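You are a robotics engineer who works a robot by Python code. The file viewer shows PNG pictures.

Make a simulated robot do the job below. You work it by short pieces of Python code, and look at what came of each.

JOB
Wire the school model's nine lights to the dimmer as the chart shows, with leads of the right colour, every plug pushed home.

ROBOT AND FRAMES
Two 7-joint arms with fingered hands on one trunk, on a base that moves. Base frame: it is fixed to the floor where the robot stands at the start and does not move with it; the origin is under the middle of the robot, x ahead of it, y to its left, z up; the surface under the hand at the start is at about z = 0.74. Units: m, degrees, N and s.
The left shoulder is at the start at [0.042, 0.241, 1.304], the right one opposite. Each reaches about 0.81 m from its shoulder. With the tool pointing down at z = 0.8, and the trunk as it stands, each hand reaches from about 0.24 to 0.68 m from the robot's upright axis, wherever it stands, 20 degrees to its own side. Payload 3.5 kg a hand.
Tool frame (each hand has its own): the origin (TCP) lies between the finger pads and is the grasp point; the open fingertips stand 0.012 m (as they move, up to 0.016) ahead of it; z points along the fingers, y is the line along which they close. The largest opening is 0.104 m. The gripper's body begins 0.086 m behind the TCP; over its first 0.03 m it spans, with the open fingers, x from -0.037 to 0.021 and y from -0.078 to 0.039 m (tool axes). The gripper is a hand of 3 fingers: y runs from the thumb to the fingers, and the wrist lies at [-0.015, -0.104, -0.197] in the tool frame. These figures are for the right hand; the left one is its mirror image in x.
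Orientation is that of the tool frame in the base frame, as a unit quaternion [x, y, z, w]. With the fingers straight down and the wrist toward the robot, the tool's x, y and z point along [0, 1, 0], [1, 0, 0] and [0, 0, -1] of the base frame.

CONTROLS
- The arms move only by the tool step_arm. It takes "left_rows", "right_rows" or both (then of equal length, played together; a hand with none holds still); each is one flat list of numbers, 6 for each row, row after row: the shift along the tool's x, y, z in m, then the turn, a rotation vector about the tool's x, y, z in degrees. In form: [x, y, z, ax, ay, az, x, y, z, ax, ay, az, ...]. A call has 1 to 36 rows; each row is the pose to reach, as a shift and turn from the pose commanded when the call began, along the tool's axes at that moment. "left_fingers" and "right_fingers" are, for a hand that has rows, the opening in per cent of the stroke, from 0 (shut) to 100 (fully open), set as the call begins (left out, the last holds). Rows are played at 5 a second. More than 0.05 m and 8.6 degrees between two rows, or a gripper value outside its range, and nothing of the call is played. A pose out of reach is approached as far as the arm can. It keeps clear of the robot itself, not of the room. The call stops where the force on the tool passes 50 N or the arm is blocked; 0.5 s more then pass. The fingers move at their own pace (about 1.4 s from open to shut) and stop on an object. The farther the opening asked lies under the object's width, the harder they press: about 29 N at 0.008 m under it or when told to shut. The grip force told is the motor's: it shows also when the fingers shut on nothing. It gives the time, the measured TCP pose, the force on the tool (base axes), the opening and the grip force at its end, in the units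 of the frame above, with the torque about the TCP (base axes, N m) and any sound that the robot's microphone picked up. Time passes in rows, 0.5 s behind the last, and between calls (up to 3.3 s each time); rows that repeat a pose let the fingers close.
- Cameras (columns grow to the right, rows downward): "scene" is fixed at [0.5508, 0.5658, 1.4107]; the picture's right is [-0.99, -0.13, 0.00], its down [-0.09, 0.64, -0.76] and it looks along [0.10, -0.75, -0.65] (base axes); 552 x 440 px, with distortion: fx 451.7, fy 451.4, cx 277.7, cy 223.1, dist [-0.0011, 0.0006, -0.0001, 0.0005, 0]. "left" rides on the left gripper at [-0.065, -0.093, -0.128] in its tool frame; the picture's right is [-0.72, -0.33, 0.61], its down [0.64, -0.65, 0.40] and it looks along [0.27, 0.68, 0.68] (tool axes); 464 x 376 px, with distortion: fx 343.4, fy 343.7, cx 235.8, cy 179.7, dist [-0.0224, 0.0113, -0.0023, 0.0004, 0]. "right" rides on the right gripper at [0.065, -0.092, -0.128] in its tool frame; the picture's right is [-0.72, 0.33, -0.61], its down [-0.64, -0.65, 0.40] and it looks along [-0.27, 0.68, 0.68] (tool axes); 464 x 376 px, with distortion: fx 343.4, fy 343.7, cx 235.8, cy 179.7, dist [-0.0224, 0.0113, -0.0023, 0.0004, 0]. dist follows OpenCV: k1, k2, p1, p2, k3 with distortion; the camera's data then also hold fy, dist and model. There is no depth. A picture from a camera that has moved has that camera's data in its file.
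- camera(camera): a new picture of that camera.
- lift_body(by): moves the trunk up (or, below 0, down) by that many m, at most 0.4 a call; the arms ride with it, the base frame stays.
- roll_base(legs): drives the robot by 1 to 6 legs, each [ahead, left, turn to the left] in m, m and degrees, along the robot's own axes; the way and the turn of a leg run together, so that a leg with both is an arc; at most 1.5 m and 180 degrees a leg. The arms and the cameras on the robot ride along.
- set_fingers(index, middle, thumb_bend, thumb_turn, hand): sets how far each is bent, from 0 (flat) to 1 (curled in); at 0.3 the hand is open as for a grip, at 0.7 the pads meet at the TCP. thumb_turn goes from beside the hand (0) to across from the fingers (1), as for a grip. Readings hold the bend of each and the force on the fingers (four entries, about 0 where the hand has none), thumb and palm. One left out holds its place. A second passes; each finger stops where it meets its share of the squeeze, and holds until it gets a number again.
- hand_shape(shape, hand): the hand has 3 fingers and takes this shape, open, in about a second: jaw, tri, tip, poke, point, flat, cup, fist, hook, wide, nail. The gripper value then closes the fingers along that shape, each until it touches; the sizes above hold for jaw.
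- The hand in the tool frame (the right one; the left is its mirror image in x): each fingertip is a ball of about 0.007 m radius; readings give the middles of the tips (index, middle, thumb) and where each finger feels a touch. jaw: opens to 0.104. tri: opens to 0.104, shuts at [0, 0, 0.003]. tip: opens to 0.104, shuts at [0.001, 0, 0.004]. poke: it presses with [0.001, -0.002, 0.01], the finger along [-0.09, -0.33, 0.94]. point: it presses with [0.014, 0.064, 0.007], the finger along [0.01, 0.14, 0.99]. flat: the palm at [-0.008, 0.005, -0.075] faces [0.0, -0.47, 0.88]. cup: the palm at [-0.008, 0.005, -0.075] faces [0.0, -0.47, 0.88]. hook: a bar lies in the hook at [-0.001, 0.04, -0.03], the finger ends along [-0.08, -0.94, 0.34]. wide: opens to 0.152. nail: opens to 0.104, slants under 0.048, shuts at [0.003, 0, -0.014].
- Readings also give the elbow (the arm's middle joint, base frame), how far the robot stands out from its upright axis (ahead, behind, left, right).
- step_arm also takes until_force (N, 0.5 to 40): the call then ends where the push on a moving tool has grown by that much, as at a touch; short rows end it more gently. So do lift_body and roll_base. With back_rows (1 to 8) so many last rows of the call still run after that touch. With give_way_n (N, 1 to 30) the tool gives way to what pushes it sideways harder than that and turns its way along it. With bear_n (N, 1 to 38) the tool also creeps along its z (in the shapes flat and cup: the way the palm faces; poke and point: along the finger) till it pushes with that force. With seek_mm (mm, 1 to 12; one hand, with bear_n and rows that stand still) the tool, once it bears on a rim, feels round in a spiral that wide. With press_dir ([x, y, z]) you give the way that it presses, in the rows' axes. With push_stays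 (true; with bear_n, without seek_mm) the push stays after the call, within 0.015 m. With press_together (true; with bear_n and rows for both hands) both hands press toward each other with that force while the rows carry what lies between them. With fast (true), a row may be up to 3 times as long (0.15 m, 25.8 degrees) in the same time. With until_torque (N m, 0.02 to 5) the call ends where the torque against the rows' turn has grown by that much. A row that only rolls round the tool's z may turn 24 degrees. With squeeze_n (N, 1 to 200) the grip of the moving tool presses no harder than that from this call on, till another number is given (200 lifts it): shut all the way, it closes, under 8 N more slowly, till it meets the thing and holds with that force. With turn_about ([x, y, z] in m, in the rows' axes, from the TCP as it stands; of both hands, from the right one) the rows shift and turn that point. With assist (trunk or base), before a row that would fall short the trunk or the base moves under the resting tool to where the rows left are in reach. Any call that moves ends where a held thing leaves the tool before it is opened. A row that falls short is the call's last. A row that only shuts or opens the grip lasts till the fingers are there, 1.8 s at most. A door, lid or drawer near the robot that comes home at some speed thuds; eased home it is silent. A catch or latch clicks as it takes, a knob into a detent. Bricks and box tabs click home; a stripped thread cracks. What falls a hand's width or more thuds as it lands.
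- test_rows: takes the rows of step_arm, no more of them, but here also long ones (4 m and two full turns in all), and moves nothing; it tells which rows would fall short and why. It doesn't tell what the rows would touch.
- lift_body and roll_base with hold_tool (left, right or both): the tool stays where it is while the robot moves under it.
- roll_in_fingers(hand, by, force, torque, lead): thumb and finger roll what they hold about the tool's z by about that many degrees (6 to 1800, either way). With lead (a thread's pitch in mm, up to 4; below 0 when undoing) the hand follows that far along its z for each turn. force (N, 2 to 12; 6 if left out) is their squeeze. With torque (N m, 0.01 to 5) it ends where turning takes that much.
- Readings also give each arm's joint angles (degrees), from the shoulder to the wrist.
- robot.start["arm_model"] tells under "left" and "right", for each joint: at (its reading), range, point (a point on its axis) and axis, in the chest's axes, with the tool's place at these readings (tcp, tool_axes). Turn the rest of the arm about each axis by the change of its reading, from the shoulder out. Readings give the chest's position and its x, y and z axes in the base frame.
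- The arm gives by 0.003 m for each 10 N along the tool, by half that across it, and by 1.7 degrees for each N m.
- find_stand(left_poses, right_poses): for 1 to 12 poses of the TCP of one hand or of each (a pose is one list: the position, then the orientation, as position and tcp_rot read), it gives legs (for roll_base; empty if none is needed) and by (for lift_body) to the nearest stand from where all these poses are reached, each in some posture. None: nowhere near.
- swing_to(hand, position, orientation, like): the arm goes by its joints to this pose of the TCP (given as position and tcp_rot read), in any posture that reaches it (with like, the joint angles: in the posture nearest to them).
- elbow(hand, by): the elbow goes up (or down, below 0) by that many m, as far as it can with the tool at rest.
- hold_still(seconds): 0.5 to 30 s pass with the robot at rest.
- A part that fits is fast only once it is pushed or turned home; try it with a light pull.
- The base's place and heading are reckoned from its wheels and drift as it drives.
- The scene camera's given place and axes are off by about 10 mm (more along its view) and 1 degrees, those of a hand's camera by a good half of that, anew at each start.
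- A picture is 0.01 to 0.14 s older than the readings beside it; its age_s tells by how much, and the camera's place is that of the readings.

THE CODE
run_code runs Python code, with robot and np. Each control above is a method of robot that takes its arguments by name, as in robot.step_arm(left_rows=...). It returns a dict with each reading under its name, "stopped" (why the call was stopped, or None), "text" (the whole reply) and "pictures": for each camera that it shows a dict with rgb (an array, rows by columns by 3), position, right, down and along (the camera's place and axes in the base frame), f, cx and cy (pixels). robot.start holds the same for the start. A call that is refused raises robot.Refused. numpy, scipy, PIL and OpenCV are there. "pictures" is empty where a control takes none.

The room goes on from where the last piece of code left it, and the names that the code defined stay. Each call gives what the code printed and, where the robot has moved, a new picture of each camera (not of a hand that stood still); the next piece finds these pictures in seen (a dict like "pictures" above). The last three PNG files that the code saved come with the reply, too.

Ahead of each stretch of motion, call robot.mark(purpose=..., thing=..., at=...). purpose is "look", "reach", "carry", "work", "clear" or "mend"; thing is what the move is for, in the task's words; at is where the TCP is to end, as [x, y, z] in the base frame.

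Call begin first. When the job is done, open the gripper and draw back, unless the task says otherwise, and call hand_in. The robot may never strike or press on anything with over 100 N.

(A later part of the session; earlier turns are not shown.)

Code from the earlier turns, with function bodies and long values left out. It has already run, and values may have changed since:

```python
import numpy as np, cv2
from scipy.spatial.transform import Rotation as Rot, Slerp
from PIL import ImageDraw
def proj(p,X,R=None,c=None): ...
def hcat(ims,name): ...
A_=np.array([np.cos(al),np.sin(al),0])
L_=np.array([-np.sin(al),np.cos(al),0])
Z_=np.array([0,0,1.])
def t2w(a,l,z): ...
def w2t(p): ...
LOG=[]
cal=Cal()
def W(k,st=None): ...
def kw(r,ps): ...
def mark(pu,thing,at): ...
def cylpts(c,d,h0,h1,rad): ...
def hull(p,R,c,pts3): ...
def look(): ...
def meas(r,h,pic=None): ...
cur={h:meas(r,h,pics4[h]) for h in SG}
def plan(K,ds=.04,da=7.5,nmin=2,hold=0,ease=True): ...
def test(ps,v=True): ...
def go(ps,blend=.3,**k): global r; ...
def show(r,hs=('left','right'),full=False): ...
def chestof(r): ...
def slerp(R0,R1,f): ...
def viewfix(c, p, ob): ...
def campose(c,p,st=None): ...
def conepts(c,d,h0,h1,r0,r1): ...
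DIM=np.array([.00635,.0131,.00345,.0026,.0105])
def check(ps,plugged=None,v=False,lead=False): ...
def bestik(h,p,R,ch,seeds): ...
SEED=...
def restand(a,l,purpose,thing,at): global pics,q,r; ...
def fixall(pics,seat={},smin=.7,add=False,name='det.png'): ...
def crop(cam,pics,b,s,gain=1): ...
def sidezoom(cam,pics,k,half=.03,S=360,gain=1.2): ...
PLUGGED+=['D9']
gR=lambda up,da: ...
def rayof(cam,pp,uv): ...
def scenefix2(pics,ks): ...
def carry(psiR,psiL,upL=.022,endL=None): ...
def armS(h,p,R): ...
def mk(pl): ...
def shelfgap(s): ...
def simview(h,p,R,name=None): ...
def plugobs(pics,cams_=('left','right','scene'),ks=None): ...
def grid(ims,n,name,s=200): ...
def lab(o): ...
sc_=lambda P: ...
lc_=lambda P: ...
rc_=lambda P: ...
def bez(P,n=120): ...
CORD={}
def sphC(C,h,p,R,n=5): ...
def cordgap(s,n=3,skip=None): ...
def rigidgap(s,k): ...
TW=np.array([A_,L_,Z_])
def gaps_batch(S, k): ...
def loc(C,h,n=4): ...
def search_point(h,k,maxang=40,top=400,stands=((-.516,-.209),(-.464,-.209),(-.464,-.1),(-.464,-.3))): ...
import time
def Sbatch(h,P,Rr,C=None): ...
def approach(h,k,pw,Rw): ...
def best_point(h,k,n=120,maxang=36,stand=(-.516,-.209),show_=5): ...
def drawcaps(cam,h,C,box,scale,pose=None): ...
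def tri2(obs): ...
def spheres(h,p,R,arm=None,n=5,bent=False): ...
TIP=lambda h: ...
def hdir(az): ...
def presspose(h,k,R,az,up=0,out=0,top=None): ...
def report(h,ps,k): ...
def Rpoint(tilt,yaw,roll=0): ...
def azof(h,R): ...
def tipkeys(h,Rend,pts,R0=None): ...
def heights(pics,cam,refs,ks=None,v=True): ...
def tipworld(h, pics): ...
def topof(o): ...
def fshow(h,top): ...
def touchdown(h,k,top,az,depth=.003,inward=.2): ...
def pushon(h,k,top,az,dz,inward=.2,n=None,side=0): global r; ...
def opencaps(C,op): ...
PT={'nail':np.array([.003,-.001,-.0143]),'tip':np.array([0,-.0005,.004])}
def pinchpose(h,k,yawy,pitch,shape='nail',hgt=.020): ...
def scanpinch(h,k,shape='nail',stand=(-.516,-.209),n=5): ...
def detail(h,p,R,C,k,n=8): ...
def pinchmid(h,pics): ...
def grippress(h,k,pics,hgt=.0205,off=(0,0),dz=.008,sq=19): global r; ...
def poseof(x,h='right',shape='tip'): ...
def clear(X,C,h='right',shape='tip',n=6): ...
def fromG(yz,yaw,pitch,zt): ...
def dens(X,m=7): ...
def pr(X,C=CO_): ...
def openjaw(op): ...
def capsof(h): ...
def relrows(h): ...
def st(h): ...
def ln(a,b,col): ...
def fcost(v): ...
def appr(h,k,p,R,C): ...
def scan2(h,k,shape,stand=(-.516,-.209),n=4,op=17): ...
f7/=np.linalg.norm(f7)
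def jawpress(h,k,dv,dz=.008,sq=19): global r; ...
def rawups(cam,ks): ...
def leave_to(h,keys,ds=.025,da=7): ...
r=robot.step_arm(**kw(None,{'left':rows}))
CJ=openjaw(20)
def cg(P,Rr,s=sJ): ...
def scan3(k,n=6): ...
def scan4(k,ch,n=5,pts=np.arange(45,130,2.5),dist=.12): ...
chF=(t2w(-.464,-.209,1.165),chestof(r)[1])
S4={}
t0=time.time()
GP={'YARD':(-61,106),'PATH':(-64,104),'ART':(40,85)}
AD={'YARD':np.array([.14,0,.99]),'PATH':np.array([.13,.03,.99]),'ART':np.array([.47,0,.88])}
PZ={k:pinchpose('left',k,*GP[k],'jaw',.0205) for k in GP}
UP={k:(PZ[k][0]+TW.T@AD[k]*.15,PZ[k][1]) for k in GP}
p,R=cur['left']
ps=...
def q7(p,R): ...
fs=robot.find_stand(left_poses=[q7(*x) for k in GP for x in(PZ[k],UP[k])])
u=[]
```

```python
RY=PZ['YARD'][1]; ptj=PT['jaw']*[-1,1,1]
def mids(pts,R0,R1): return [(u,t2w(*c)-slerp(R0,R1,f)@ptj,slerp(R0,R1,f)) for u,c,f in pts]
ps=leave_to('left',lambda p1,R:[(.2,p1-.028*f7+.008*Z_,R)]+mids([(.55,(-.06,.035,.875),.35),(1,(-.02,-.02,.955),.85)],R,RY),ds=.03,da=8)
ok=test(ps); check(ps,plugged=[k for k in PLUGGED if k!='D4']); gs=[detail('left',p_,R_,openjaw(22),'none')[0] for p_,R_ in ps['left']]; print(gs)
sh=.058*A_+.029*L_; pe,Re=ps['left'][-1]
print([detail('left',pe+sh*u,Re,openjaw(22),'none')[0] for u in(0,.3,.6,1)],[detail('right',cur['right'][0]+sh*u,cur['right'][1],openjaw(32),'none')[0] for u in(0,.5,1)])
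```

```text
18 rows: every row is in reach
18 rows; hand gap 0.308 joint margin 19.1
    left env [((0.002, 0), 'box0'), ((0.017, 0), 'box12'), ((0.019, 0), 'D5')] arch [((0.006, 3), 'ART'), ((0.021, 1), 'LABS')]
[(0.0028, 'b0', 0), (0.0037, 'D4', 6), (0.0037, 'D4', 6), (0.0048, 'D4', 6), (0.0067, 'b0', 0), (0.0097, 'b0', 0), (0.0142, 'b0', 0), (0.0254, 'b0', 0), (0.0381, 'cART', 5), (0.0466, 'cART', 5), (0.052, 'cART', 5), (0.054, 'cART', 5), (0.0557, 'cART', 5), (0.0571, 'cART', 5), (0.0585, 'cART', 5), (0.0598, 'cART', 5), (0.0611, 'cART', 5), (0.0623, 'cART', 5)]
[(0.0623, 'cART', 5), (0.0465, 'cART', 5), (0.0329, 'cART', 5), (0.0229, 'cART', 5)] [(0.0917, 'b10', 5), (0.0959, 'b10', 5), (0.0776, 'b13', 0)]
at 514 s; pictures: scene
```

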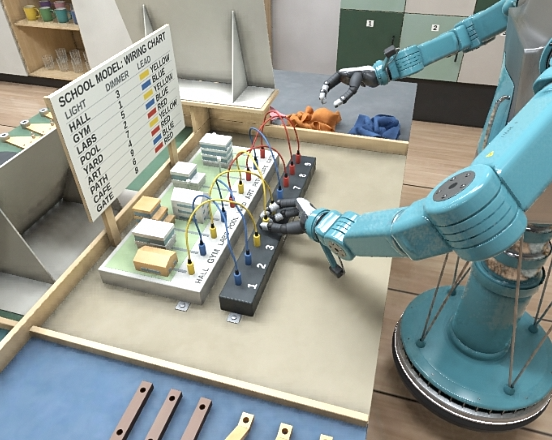

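```python
allrows=ps['left']
mark('reach','plug in YARD, to press it fully home',PZ['YARD'][0])
go({'left':allrows[:7]},left_fingers=22,blend=0); st('left')
q,pics=look(); ks=['D3','POOL','D4','YARD','D5','ART','D6','PATH','D7']; O=rawups('left',ks+['D8','D9','CAFE','GATE'])
hcat([sidezoom('left',pics,k,gain=1.4,S=300) for k in ks],'a.png')
```

```text
None [] F [-0.   0.1  0.8] tcp [-0.0328  0.0507  0.8057] w 0.0226 g 0.1 [0.0, 0.0, 0.0, 0.0, 0.0, 0.1] 
      tips [[-0.007, 0.0182, 0.0039], [0.011, 0.0194, 0.0029], [-0.0001, -0.02, 0.003]] touch None
   POOL 44 lat 1.2 up 1.4 cup 1.4 d [-0.012  0.034]
   D4 27 lat 1.1 up 1.0 cup 0.9 d [-0.017  0.085]
   YARD 37 lat 0.5 up 1.9 cup 1.9 d [-0.058 -0.018]
   D5 24 lat 0.8 up 0.9 cup 0.8 d [-0.039  0.008]
   ART 14 lat 1.3 up 2.0 cup 2.0 d [-0.105 -0.062]
   D6 36 lat 0.7 up 1.6 cup 1.5 d [-0.024  0.055]
   PATH 39 lat 0.6 up 2.1 cup 2.1 d [-0.029 -0.003]
   D7 40 lat 0.1 up 1.1 cup 1.1 d [-0.028  0.035]
   D8 47 lat 0.1 up 1.1 cup 1.1 d [-0.031  0.025]
   D9 47 lat -0.2 up 0.2 cup 0.2 d [-0.001  0.048]
   CAFE 25 lat 0.1 up 1.3 cup 1.2 d [-0.018  0.   ]
   GATE 29 lat 0.3 up 2.1 cup 2.1 d [-0.018  0.016]
at 516 s; pictures: scene, left, a.png
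```

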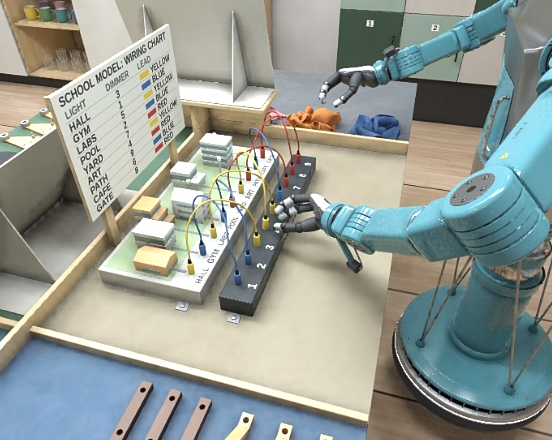

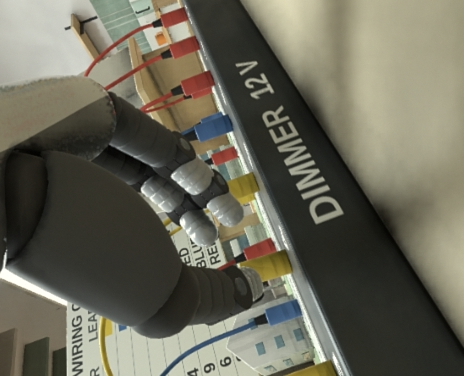

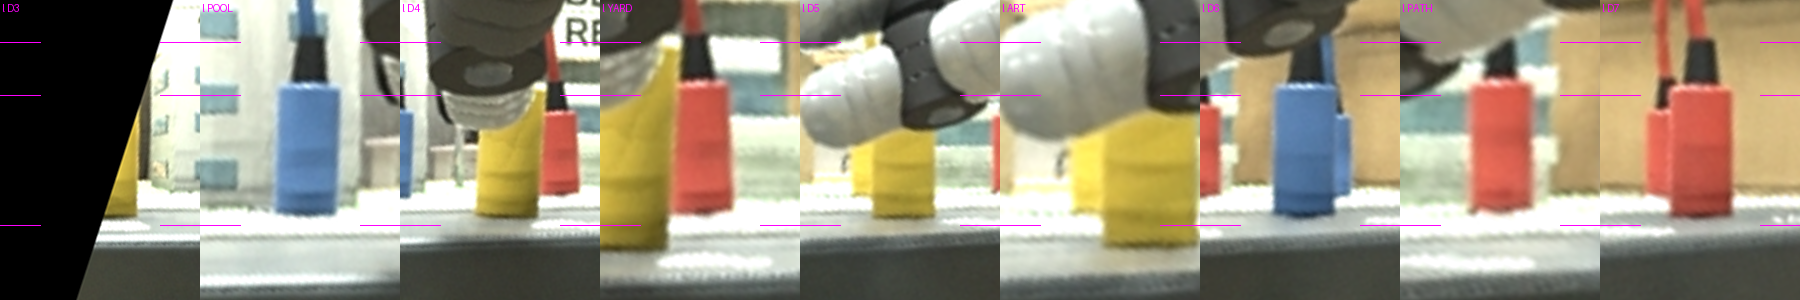

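```python
go({'left':allrows[7:]}); 
restand(-.516,-.18,'reach','plug in YARD, to press it fully home',PZ['YARD'][0])
show(r,full=True); print(w2t(chestof(r)[0]), r['text'].split('\n')[0:3])
```

```text
None [0.147, -0.3157, -8.1]
t 520.7 stopped None []
  left tcp [0.0328 0.0063 0.959 ] cur [0.0328 0.0063 0.959 ] F [-0.6, -0.3, 0.3] T [0.02, -0.04, 0.03] w 0.0226 g 0.1 ff [0.1, 0.0, 0.1, 0.0, 0.1, 0.1]
      tips [-0.007, 0.0182, 0.0039] [-0.0001, -0.02, 0.003] touch None
      q [117.8, 46.7, -119.7, 89.8, 131.6, -42.4, -40.3] elbow [-0.219  0.264  1.219]
  right tcp [ 0.006  -0.3398  0.8969] cur [ 0.006  -0.3398  0.8969] F [0.3, -0.1, 0.5] T [0.01, 0.01, -0.01] w 0.0319 g 0.0 ff [0.0, 0.1, 0.0, 0.0, 0.1, 0.0]
      tips [0.0054, 0.0242, 0.0045] [0.0003, -0.0246, 0.0038] touch None
      q [37.5, 57.6, -56.9, 125.4, -4.3, -46.2, 138.0] elbow [-0.343 -0.661  1.007]
[-0.4595 -0.1783  1.1641] ['t: 520.7', 'left_position: [0.7178, -0.2068, 0.9593]', 'left_tcp_rot: [0.986, 0.16, -0.028, 0.026]']
at 521 s; pictures: scene, right, left
```

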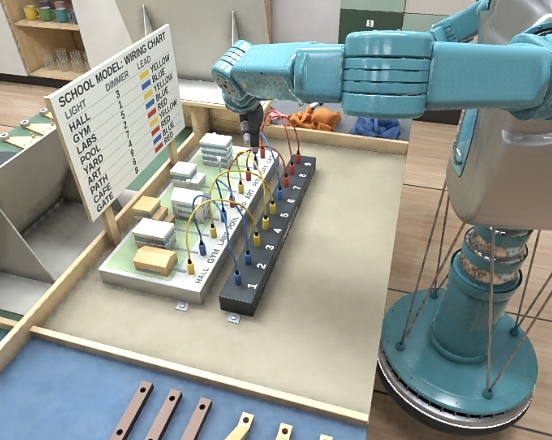

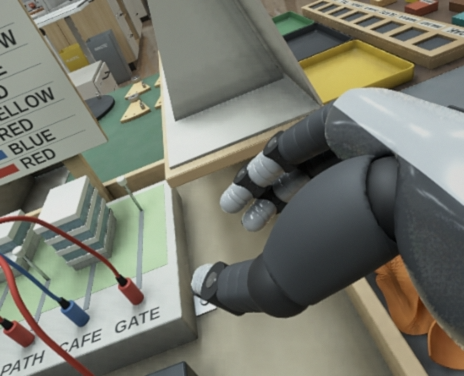

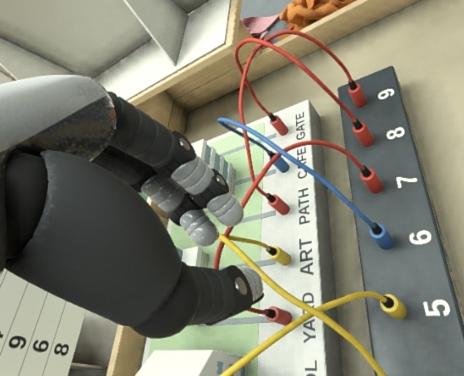

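```python
CORDT={k:w2t(C) for k,C in CORD.items()}
T_old=cal.T[-1].copy()
so=fixall(pics,{'left':['D5','D6','D7','D8','D9','GATE','CAFE'],'right':['GATE','CAFE']},name=None)
```

```text
left D5 off [ 0.9 -0.6] d [-0.013  0.005 -1.   ]
left D6 off [ 0.7 -1.5] d [ 0.     0.041 -0.999]
left D7 off [ 1.1 -1. ] d [-0.019  0.036 -0.999]
left D8 off [ 1.7 -1.9] d [-0.024  0.041 -0.999]
left D9 off [ 0.8 -1.4] d [ 0.02   0.005 -1.   ]
left GATE off [ 1.6 -2. ] d [ 0.001 -0.001 -1.   ]
left CAFE off [ 1.3 -1. ] d [-0.003 -0.003 -1.   ]
right GATE off [2.  2.9] d [ 0.002  0.    -1.   ]
right CAFE off [1.1 2.8] d [ 0.001 -0.003 -1.   ]
left ['D5', 'D6', 'D7', 'D8', 'D9', 'GATE', 'CAFE'] [-0.4  0.4 -0.8]
right ['GATE', 'CAFE'] [-0.4 -1.3 -0.9]
at 521 s; pictures: none, as the robot has not moved
```

```python
def cordoverlay(cam,box,s,gain=1):
    I=crop(cam,pics,box,s,gain); dr=ImageDraw.Draw(I); Rc,cc_=campose(cam,pics[cam])
    for k,C in CORD.items():
        for u in (proj(pics[cam],C[::4],Rc,cc_)-box[:2]+.5)*s: dr.ellipse([u[0]-2,u[1]-2,u[0]+2,u[1]+2],fill=(0,255,0))
    return I
cordoverlay('left',(180,10,440,376),3.5).save('a.png')
```

```text
at 521 s; pictures: a.png
```

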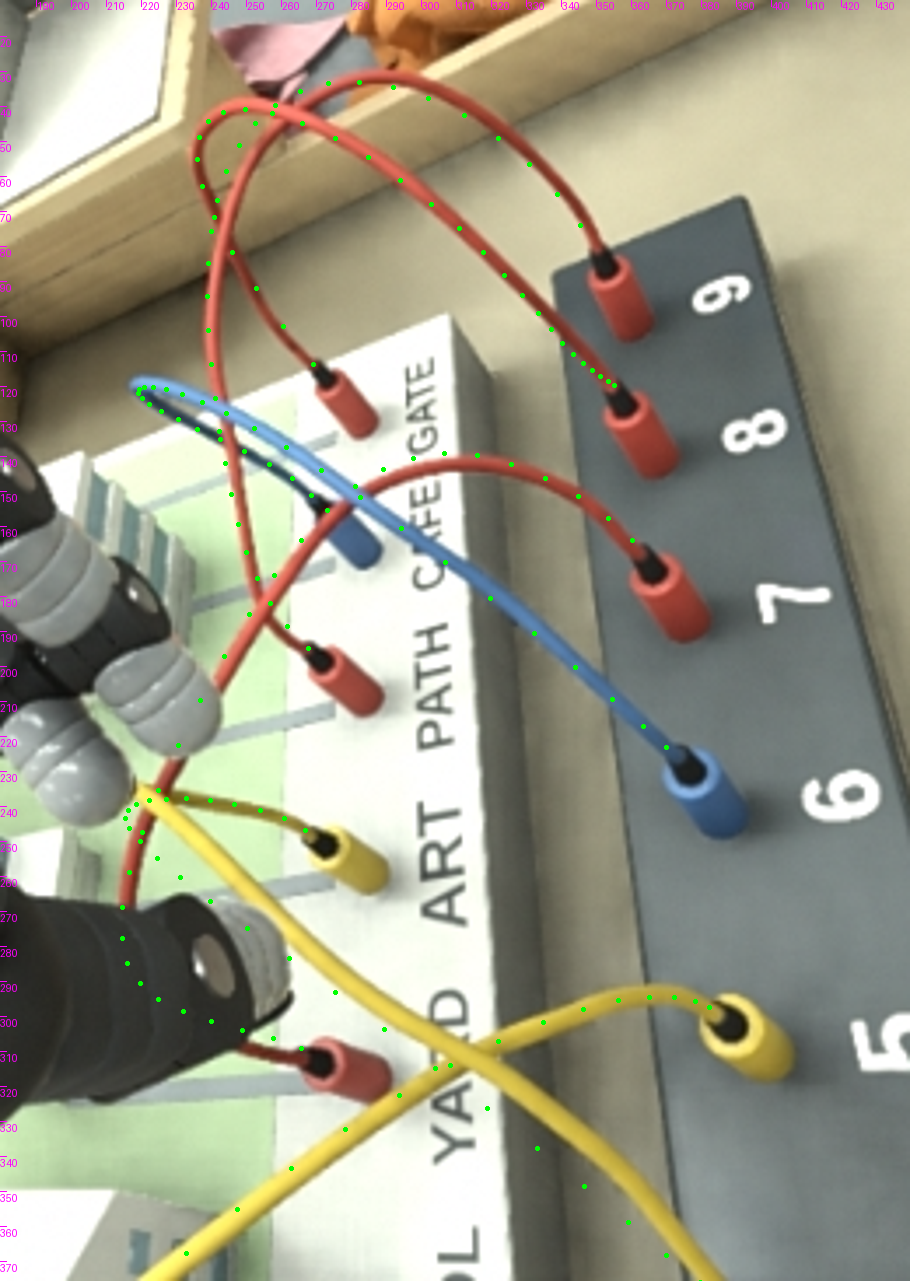

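```python
def along(k,d): return PZ[k][0]+TW.T@AD[k]*d,PZ[k][1]
R0=cur['left'][1]
K={'left':mids([(.3,(.085,.003,.953),.8)],R0,RY)+[(.52,*along('YARD',.122)),(.72,*along('YARD',.075)),(1,*along('YARD',.016))]}
ps=plan(K,ds=.016,da=6); ok=test(ps); check(ps,plugged=[k for k in PLUGGED if k!='YARD'])
for p_,R_ in ps['left']: print(w2t(p_+R_@ptj),detail('left',p_,R_,openjaw(22),'none')[:3])
```

```text
20 rows: every row is in reach
20 rows; hand gap 0.308 joint margin 18.6
    left env [((0.027, 19), 'box1'), ((0.028, 19), 'ART'), ((0.028, 19), 'POOL')] arch [((0.0, 17), 'YARD'), ((0.008, 19), 'POOL')]
[0.0392 0.007  0.9553] [(0.0232, 'cART', 5), (0.0414, 'cLABS', 6), (0.0462, 'cYARD', 5)]
[0.0455 0.0065 0.9552] [(0.023, 'cART', 5), (0.04, 'cLABS', 6), (0.0437, 'cYARD', 5)]
[0.0528 0.0059 0.9551] [(0.0237, 'cART', 5), (0.0391, 'cLABS', 6), (0.0414, 'cYARD', 5)]
[0.0608 0.0052 0.9547] [(0.0253, 'cART', 5), (0.0389, 'cLABS', 6), (0.0398, 'cYARD', 5)]
[0.0693 0.0044 0.9543] [(0.0268, 'cART', 0), (0.0391, 'cYARD', 5), (0.0397, 'cLABS', 6)]
[0.0781 0.0036 0.9536] [(0.0285, 'cART', 0), (0.0396, 'cYARD', 0), (0.0415, 'cLABS', 6)]
[0.0869 0.0028 0.9527] [(0.0312, 'cART', 0), (0.0399, 'cYARD', 0), (0.0441, 'cLABS', 6)]
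[0.0974 0.0018 0.947 ] [(0.032, 'cART', 0), (0.0379, 'cYARD', 0), (0.0457, 'cLABS', 6)]
[0.1076 0.0009 0.9365] [(0.0311, 'cART', 0), (0.0345, 'cYARD', 0), (0.0462, 'cLABS', 7)]
[0.1136 0.0003 0.9241] [(0.0274, 'cYARD', 6), (0.0287, 'cART', 0), (0.0443, 'cLABS', 7)]
[0.1135 0.0002 0.9114] [(0.0186, 'cYARD', 6), (0.023, 'cART', 0), (0.0379, 'cLABS', 8)]
[0.1113 0.0002 0.8964] [(0.0097, 'cYARD', 6), (0.0173, 'cART', 0), (0.0284, 'cLABS', 8)]
[0.1086 0.0002 0.8813] [(0.0045, 'cYARD', 6), (0.015, 'cART', 0), (0.0223, 'cLABS', 8)]
[0.1066 0.0002 0.868 ] [(0.0036, 'cYARD', 6), (0.0145, 'cART', 1), (0.0163, 'cPOOL', 8)]
[0.1049 0.0002 0.856 ] [(0.0044, 'cYARD', 6), (0.0111, 'cPOOL', 8), (0.0142, 'cART', 1)]
[0.1034 0.0002 0.8452] [(0.0054, 'cYARD', 6), (0.008, 'cPOOL', 8), (0.0144, 'cART', 1)]
[0.1021 0.0002 0.8356] [(0.0063, 'cPOOL', 8), (0.0065, 'cYARD', 6), (0.0147, 'cART', 1)]
[0.1009 0.0002 0.8273] [(0.0053, 'cPOOL', 8), (0.0073, 'cYARD', 6), (0.0109, 'YARD', 6)]
[0.0999 0.0002 0.8206] [(0.0045, 'cPOOL', 8), (0.0077, 'YARD', 6), (0.0079, 'cYARD', 6)]
[0.0992 0.0002 0.8154] [(0.0038, 'cPOOL', 8), (0.0071, 'YARD', 6), (0.0083, 'cYARD', 6)]
at 521 s; pictures: scene
```

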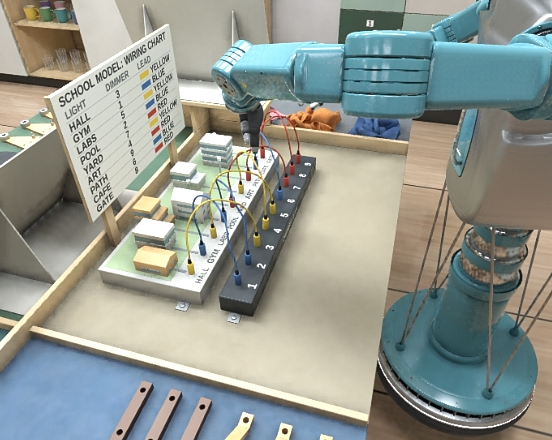

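```python
mark('reach','plug in YARD, to press it fully home',PZ['YARD'][0])
go(ps); st('left'); q,pics=look()
cordoverlay('left',(0,0,464,376),2.5).save('a.png')
```

```text
None [] F [-0.4  0.5  0. ] tcp [ 0.0999 -0.0014  0.8186] w 0.0226 g 0.1 [0.1, 0.0, 0.0, 0.0, 0.0, 0.0] 
      tips [[-0.007, 0.0182, 0.0039], [0.011, 0.0194, 0.0029], [-0.0001, -0.02, 0.003]] touch None
at 525 s; pictures: scene, left, a.png
```

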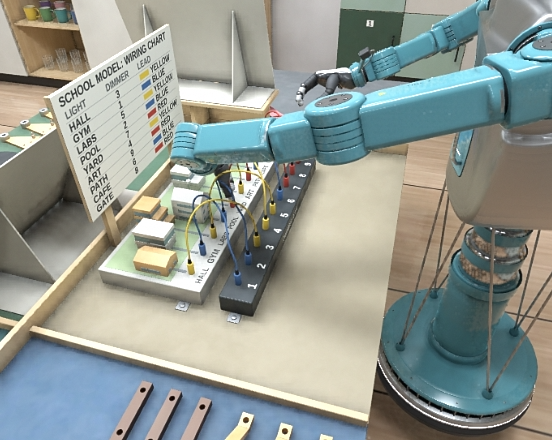

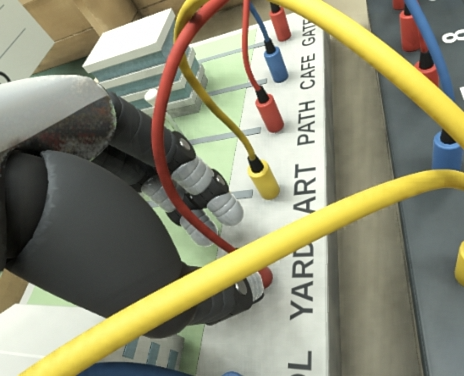

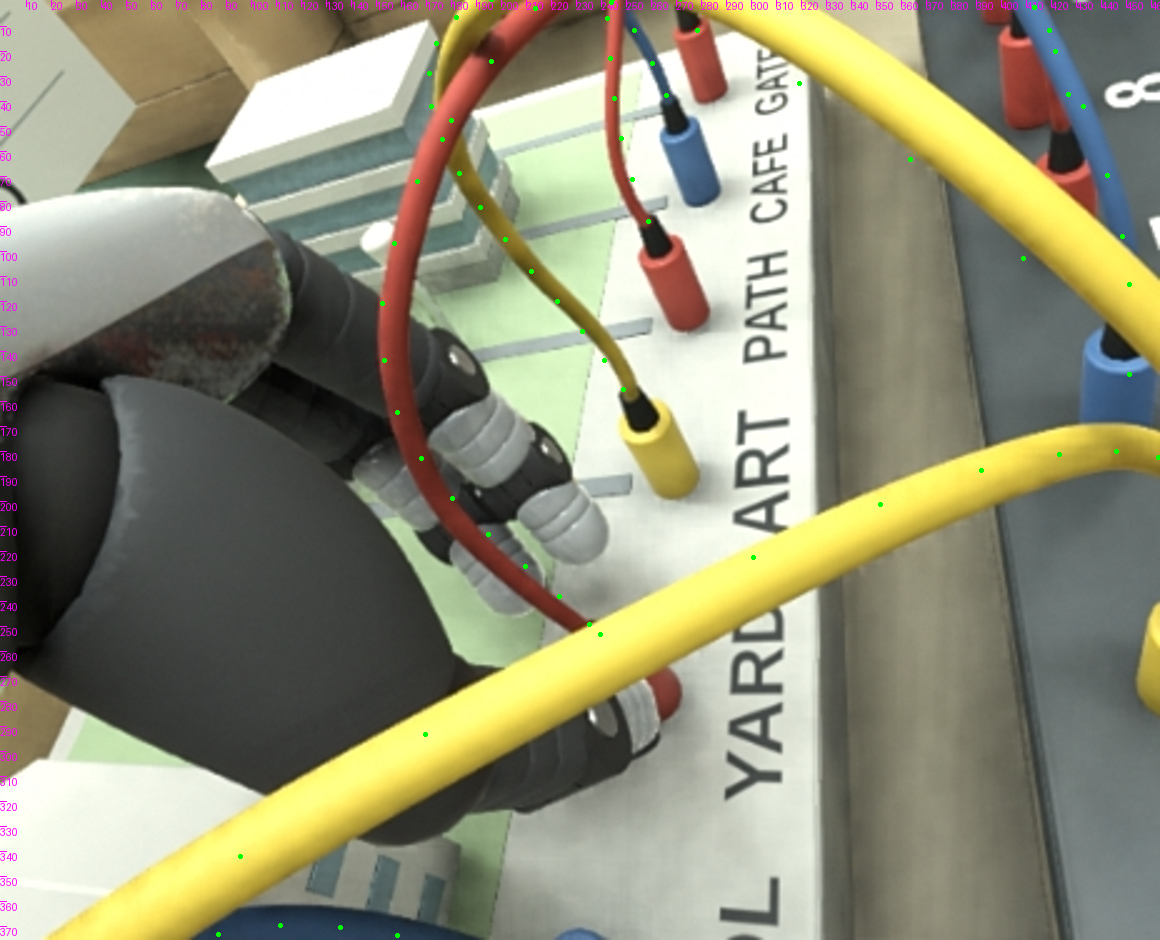

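```python
HGT={'ART':.0007,'PATH':.0008,'YARD':.0007,'CAFE':-.00045,'GATE':.0002,'D9':-.00045,'D7':-.0001,'D6':.0001,'D5':-.0002,'D4':-.0002,'D3':.0001}
def fixh(cam,refs,smin=42):
    pics[cam].pop('fix',None); ob={}
    for o in plugobs(pics,(cam,),refs):
        if o['sc']>smin: ob[o['k']]=proj(pics[cam],(o['c']+.0131*o['d']-HGT.get(o['k'],0)*Z_)[None],*campose(cam,pics[cam]))[0]
    fx=viewfix(cam,pics[cam],ob); print('fix',list(ob),(TW@fx[:3]*1e3).round(1),np.degrees(fx[3:]).round(2))
def toolpt(h,pt):
    p,R=meas(r,h,pics[h]); Rc,cc_=campose(h,pics[h]); e=pics[h].get('fix',np.zeros(6)); cc0=cc_-e[:3]
    return cc_+Rot.from_rotvec(e[3:]).apply(p+R@pt-cc0)
fixh('left',['ART','PATH','CAFE','GATE','D8','D6'])
gpt=np.array([.002,.0008,.0035]); now=toolpt('left',gpt); tgt=W('YARD')+.0205*Z_+.0006*L_; dv=tgt-now; print((TW@dv*1e3).round(1))
p,R=cur['left']; rows=[(p+np.r_[dv[:2]*min(1,u*1.3),dv[2]*u],R) for u in(.3,.6,.85,1)]
mark('reach','plug in YARD, to press it fully home',rows[-1][0]); go({'left':rows},blend=0); st('left')
q,pics=look(); fixh('left',['ART','PATH','CAFE','GATE','D8','D6']); print((TW@(tgt-toolpt('left',gpt))*1e3).round(1))
crop('left',pics,(140,140,340,340),4).save('a.png')
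```

```text
fix ['ART', 'PATH', 'CAFE', 'GATE'] [0.5 0.  0.2] [ 0.01 -0.02 -0.05]
[ -4.6   1.7 -14.9]
   None [] F [0.3 0.  0.6] tcp [0.0948 0.0013 0.8034] w 0.0226 g 0.0 [0.0, 0.1, 0.1, 0.1, 0.1, 0.1] 
      tips [[-0.007, 0.0182, 0.0039], [0.011, 0.0194, 0.0029], [-0.0001, -0.02, 0.003]] touch None
fix ['PATH', 'CAFE'] [-0.5  0.1 -0. ] [-0.01  0.02 -0.02]
[ 1.4 -0.8  0. ]
at 526 s; pictures: scene, left, a.png
```

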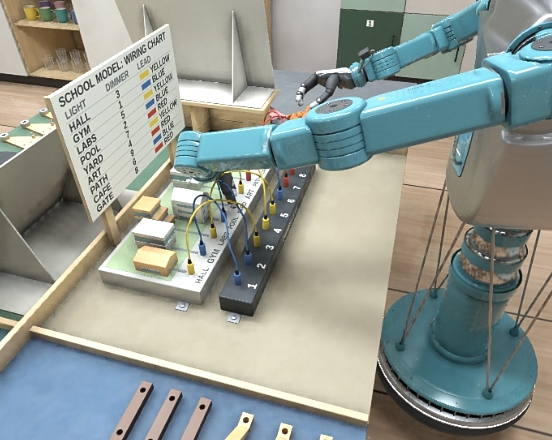

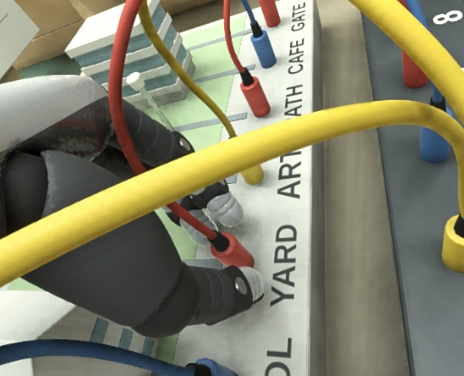

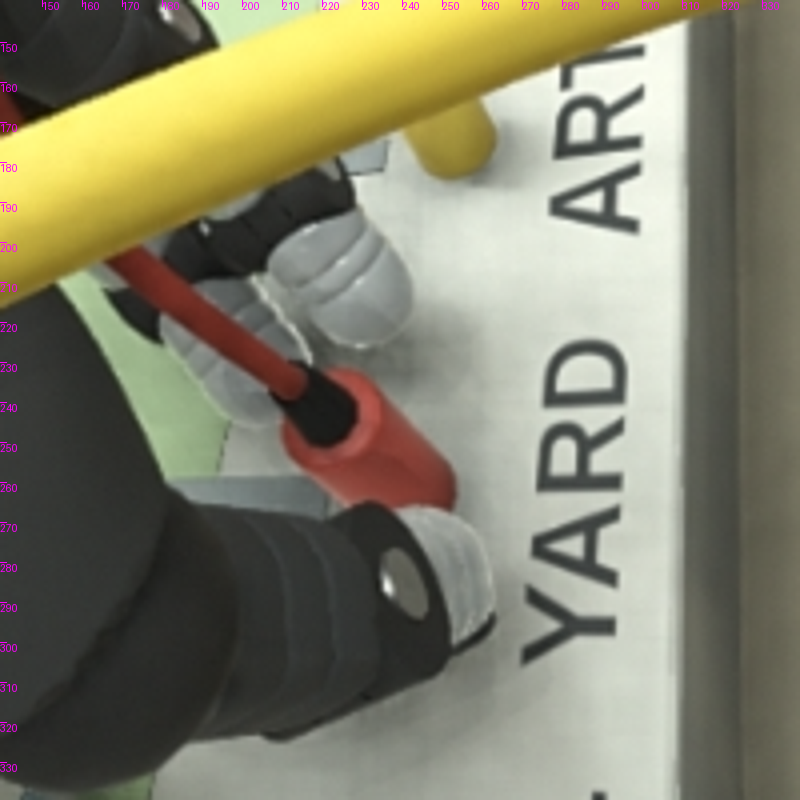

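```python
def toppress(h,k,dv,dz=.006,ky=.3,sq=19,close=True):
    global r
    p,R=cur[h]; y=np.r_[R[:2,1],0]; y/=np.linalg.norm(y); n=max(2,int(round(dz/.0016)))
    rows=[(p+dv,R)]*(3 if close else 0)+[(p+dv-(dz*Z_+ky*dz*y)*(i+1)/n,R) for i in range(n)]
    mark('work',f'press the plug in {k} fully home',rows[-1][0])
    kk=dict(squeeze_n=sq,**{h+'_fingers':0}) if close else {}
    r=robot.step_arm(**kw(None,{h:rows}),**kk); LOG.append(r); cur[h]=rows[-1] if not r['stopped'] else meas(r,h); st(h)
oY=plugobs(pics,('left',),['YARD'])[0]; print(oY['sc'],(TW@(topof(oY)-W('YARD'))*1e3).round(1))
toppress('left','YARD',.001*A_-.0006*L_,dz=.006)
q,pics=look(); fixh('left',['ART','PATH','CAFE','GATE','D8','D6']); print('grip rel socket',(TW@(toolpt('left',gpt)-W('YARD'))*1e3).round(1))
oY=plugobs(pics,('left',),['YARD'])[0]; print(oY['sc'],(TW@(topof(oY)-W('YARD'))*1e3).round(1),(TW@oY['d']).round(3))
hcat([crop('left',pics,(140,140,340,340),4),oY['im']],'a.png')
```

```text
34.5816187186006 [-0.2  1.5 27.2]
   None [] F [-1.   1.3  8.3] tcp [0.0962 0.0023 0.8009] w 0.0029 g 18.9 [24.0, 19.5, 0.0, 0.1, 16.1, 0.1] 
      tips [[-0.0078, -0.0013, 0.0025], [0.0137, 0.0104, 0.0052], [0.0009, -0.0072, 0.0013]] touch [[-0.004, 0.003, -0.0039], [0.0085, 0.0074, 0.0075], [0.0, -0.0016, 0.0008]]
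fix ['ART', 'PATH', 'CAFE'] [0.2 0.  0.4] [-0.02 -0.01 -0.05]
grip rel socket [ 0.2  2.1 17.9]
9.804255343480591 [-1.7 -1.8 24.1] [-0.277 -0.031 -0.961]
at 528 s; pictures: scene, left, a.png
```

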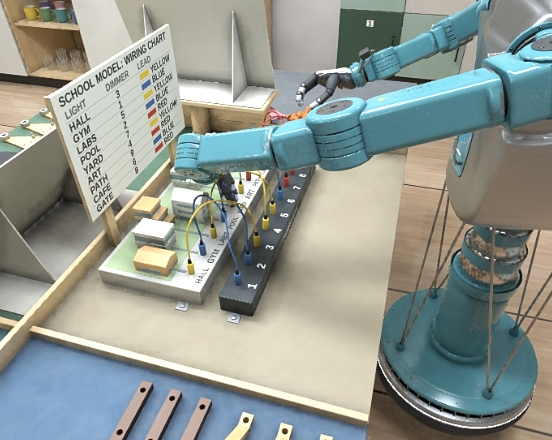

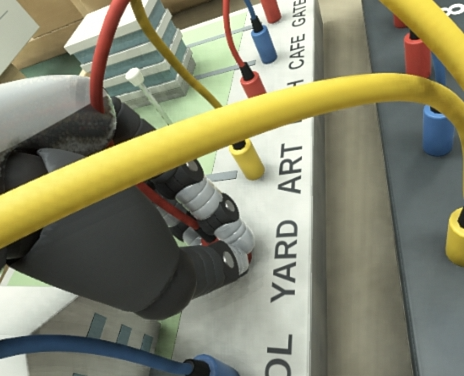

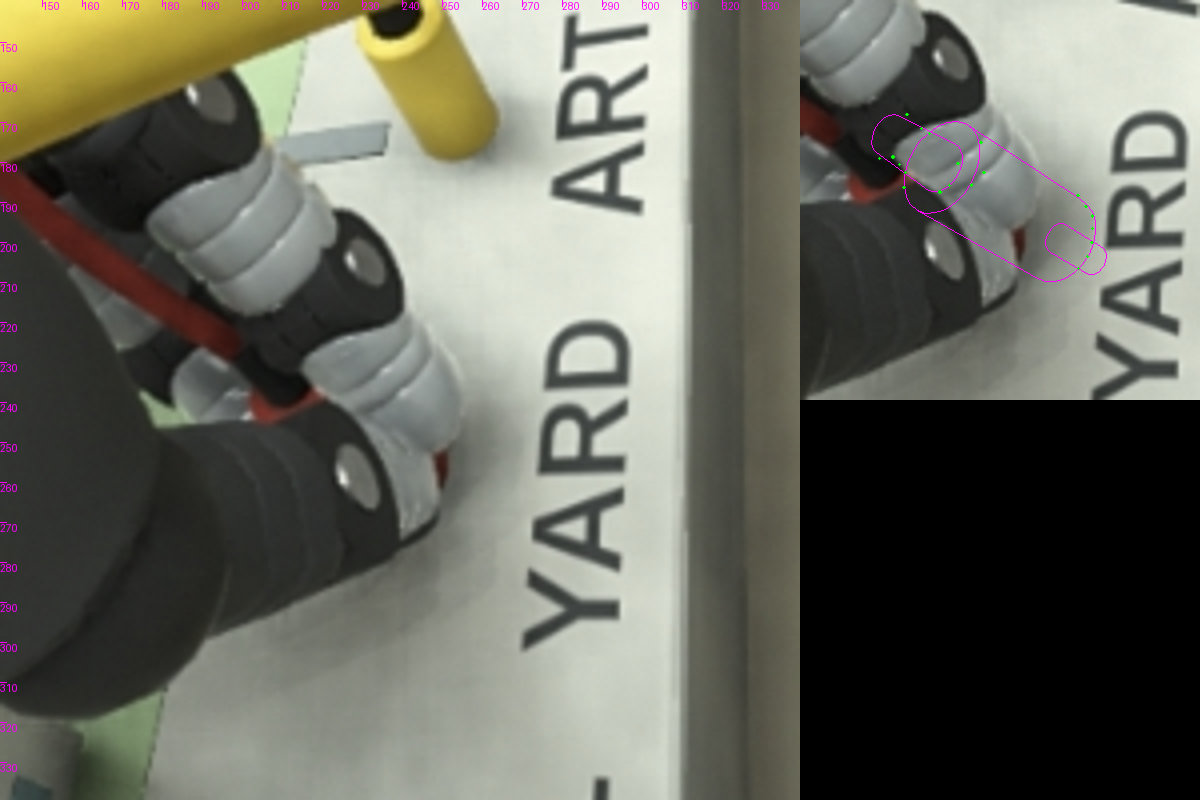

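```python
Rc,cc_=campose('left',pics['left'])
print('from fingertips',(TW@(toolpt('left',np.array([.003,.0046,.0035]))-W('YARD'))*1e3).round(1))
I=crop('left',pics,(180,200,270,290),10); dr=ImageDraw.Draw(I); b=np.array([180,200])
for (ta,tl),col in(((0,0),(255,0,255)),((.12,-.03),(0,255,0))):
    d=-(Z_+ta*A_+tl*L_); d/=np.linalg.norm(d); c=W('YARD')-.0131*d-(.002*(d+Z_))
    for q_ in (cylpts(c,d,-DIM[1],DIM[1],DIM[0]),cylpts(c,d,-DIM[1],-DIM[1],DIM[0]),conepts(c,d,-DIM[1],-DIM[1]-DIM[4],DIM[2],DIM[3])): dr.polygon([tuple(y) for y in (hull(pics['left'],Rc,cc_,q_)-b+.5)*10],outline=col)
hcat([I,crop('scene',pics,(205,170,255,220),16)],'a.png')
```

```text
from fingertips [ 2.9 -0.7 17.6]
at 528 s; pictures: a.png
```

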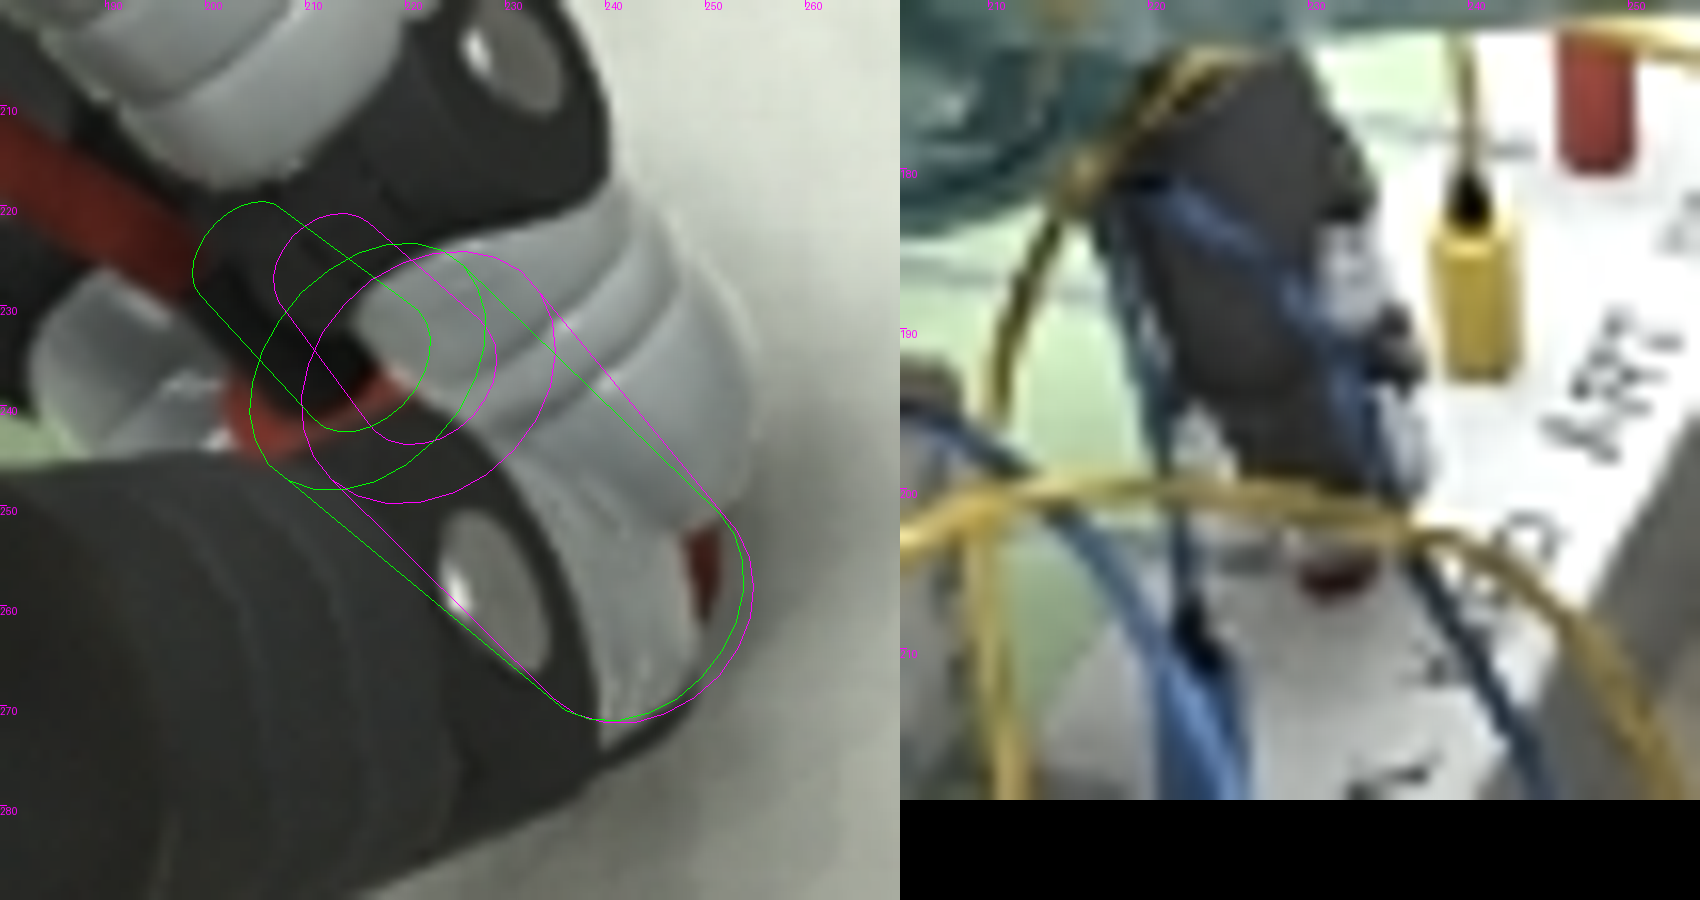

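```python
p,R=cur['left']; xh=np.r_[R[:2,0],0]; xh/=np.linalg.norm(xh)
g2=np.array([-.0062,-.0005,.0035])
tgt=W('YARD')+.0205*Z_+.0005*L_; e_=pics['left']['fix'][:3]
pn=tgt-e_-R@g2; pm=meas(r,'left')[0]; print((TW@(pn-pm)*1e3).round(1))
rows=[(pm+.0002*Z_,R)]*3+[(pm+(pn-pm)*u,R) for u in(.5,1)]
print([d_ for d_ in detail('left',pn,R,openjaw(24),'YARD')][:5])
mark('mend','regrip the plug in YARD',pn); go({'left':rows},blend=0,left_fingers=24); st('left')
r=robot.set_fingers(hand='left',thumb_turn=.89); LOG.append(r); st('left'); print(r['left_bend'])
q,pics=look(); fixh('left',['ART','PATH','CAFE','GATE','D8','D6']); tp=np.array(r['left_fingertips']); print('mid rel socket',(TW@(toolpt('left',(tp[0]+tp[2])/2)-W('YARD'))*1e3).round(1))
oY=plugobs(pics,('left',),['YARD'])[0]; print(oY['sc'],(TW@(topof(oY)-W('YARD'))*1e3).round(1),(TW@oY['d']).round(3))
hcat([crop('left',pics,(140,140,340,340),4),oY['im']],'a.png')
```

```text
[ 6.9  1.3 -0.1]
[(-0.005, 'cPOOL', 8), (-0.0007, 'cLABS', 11), (0.0084, 'b1', 5), (0.0084, 'cYARD', 10), (0.0095, 'b5', 9)]
   None [] F [-0.1 -0.7 -1. ] tcp [0.1029 0.0028 0.8001] w 0.0243 g 0.0 [0.0, 0.1, 0.0, 0.0, 0.1, 0.0] 
      tips [[-0.0055, 0.0206, 0.0041], [0.0108, 0.0208, 0.0039], [0.0004, -0.0194, 0.0033]] touch None
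   None [] F [-0.4 -0.4  0.2] tcp [0.1026 0.0029 0.8   ] w 0.0273 g 0.1 [0.0, 0.1, 0.0, 0.1, 0.0, 0.0] 
      tips [[-0.0062, 0.0195, 0.0032], [0.0108, 0.0208, 0.0039], [-0.0149, -0.0225, 0.0028]] touch None
[0.61, 0.6, 0.6, 0.93]
fix ['PATH', 'CAFE'] [-0.2 -0.4 -0.1] [ 0.02  0.01 -0.01]
mid rel socket [-4.8 -0.9 21. ]
41.735211521827004 [ 2.2 -0.1 27.4] [-0.028 -0.047 -0.999]
at 531 s; pictures: scene, left, a.png
```

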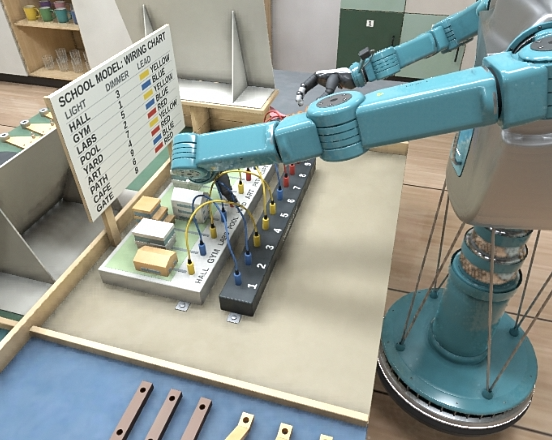

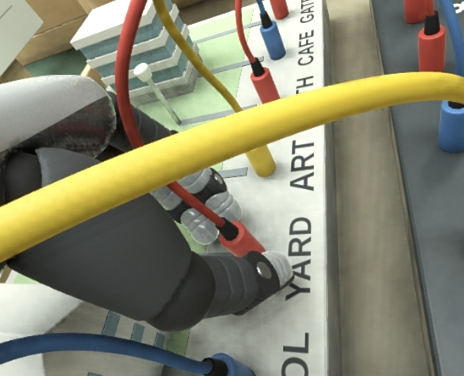

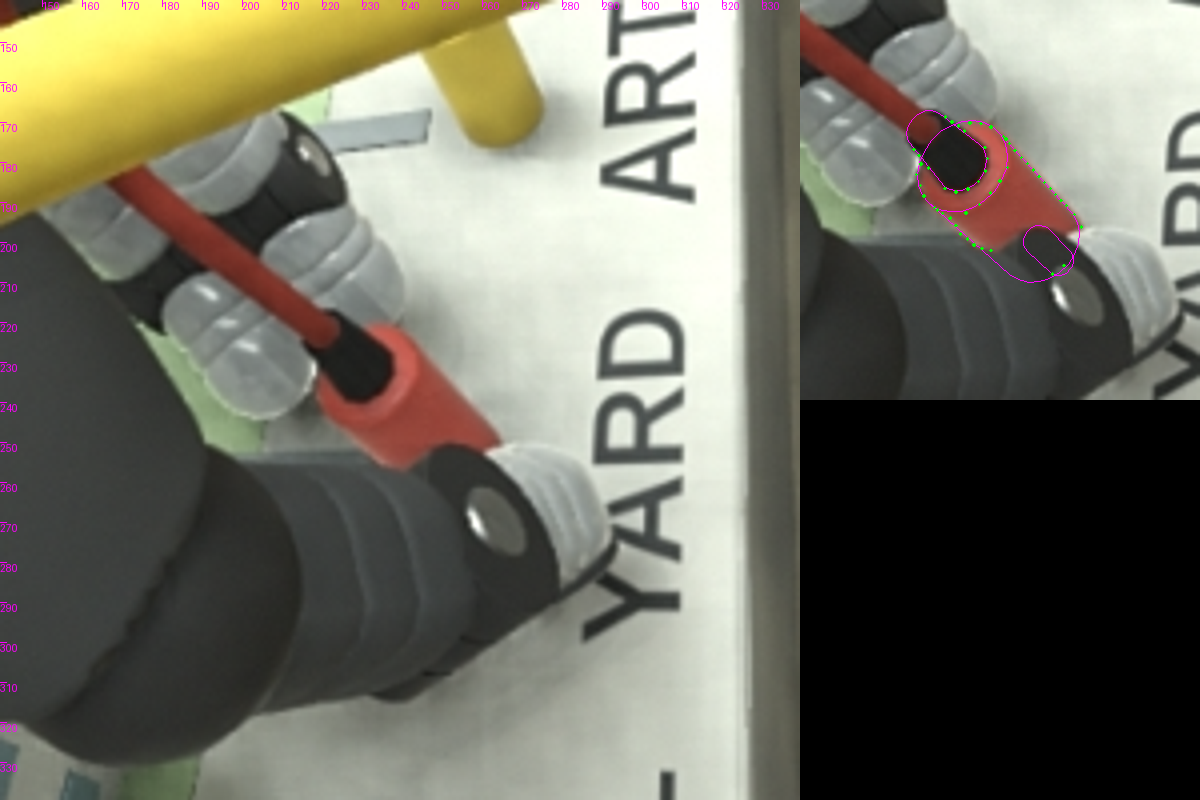

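```python
t=robot.test_rows(left_rows=[0,0,0,0,0,0]); ln_=[l for l in t['text'].split('\n') if 'fingertips' in l][0]; T_=np.array(eval(ln_.split(': ')[-1])); pm,Rm=meas(r,'left'); print(((T_-cur['left'][0])@cur['left'][1]).round(4))
r=robot.set_fingers(hand='left',thumb_turn=.958); LOG.append(r); st('left'); print(r['left_bend'])
q,pics=look(); fixh('left',['ART','PATH','CAFE','GATE','D8','D6']); tp=np.array(r['left_fingertips']); print('mid rel socket',(TW@(toolpt('left',(tp[0]+tp[2])/2)-W('YARD'))*1e3).round(1))
oY=plugobs(pics,('left',),['YARD'])[0]; print(oY['sc'],(TW@(topof(oY)-W('YARD'))*1e3).round(1),(TW@oY['d']).round(3))
hcat([crop('left',pics,(140,140,340,340),4),oY['im']],'a.png')
```

```text
[[-0.0049  0.0191  0.0043]
 [ 0.0114  0.0199  0.0038]
 [-0.0144 -0.0218  0.0028]]
   None [] F [0.2 0.  0.8] tcp [0.1026 0.0029 0.8   ] w 0.0255 g 0.0 [0.1, 0.0, 0.1, 0.1, 0.0, 0.0] 
      tips [[-0.0062, 0.0195, 0.0032], [0.0108, 0.0208, 0.0039], [-0.0063, -0.0208, 0.0043]] touch None
[0.61, 0.6, 0.61, 0.98]
fix ['PATH', 'CAFE'] [-0.3  0.2 -0.1] [-0.    0.01  0.  ]
mid rel socket [-1.1  0.7 19.1]
44.747001009349475 [ 1.8  0.7 27.8] [-0.072 -0.001 -0.997]
at 532 s; pictures: scene, a.png
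```

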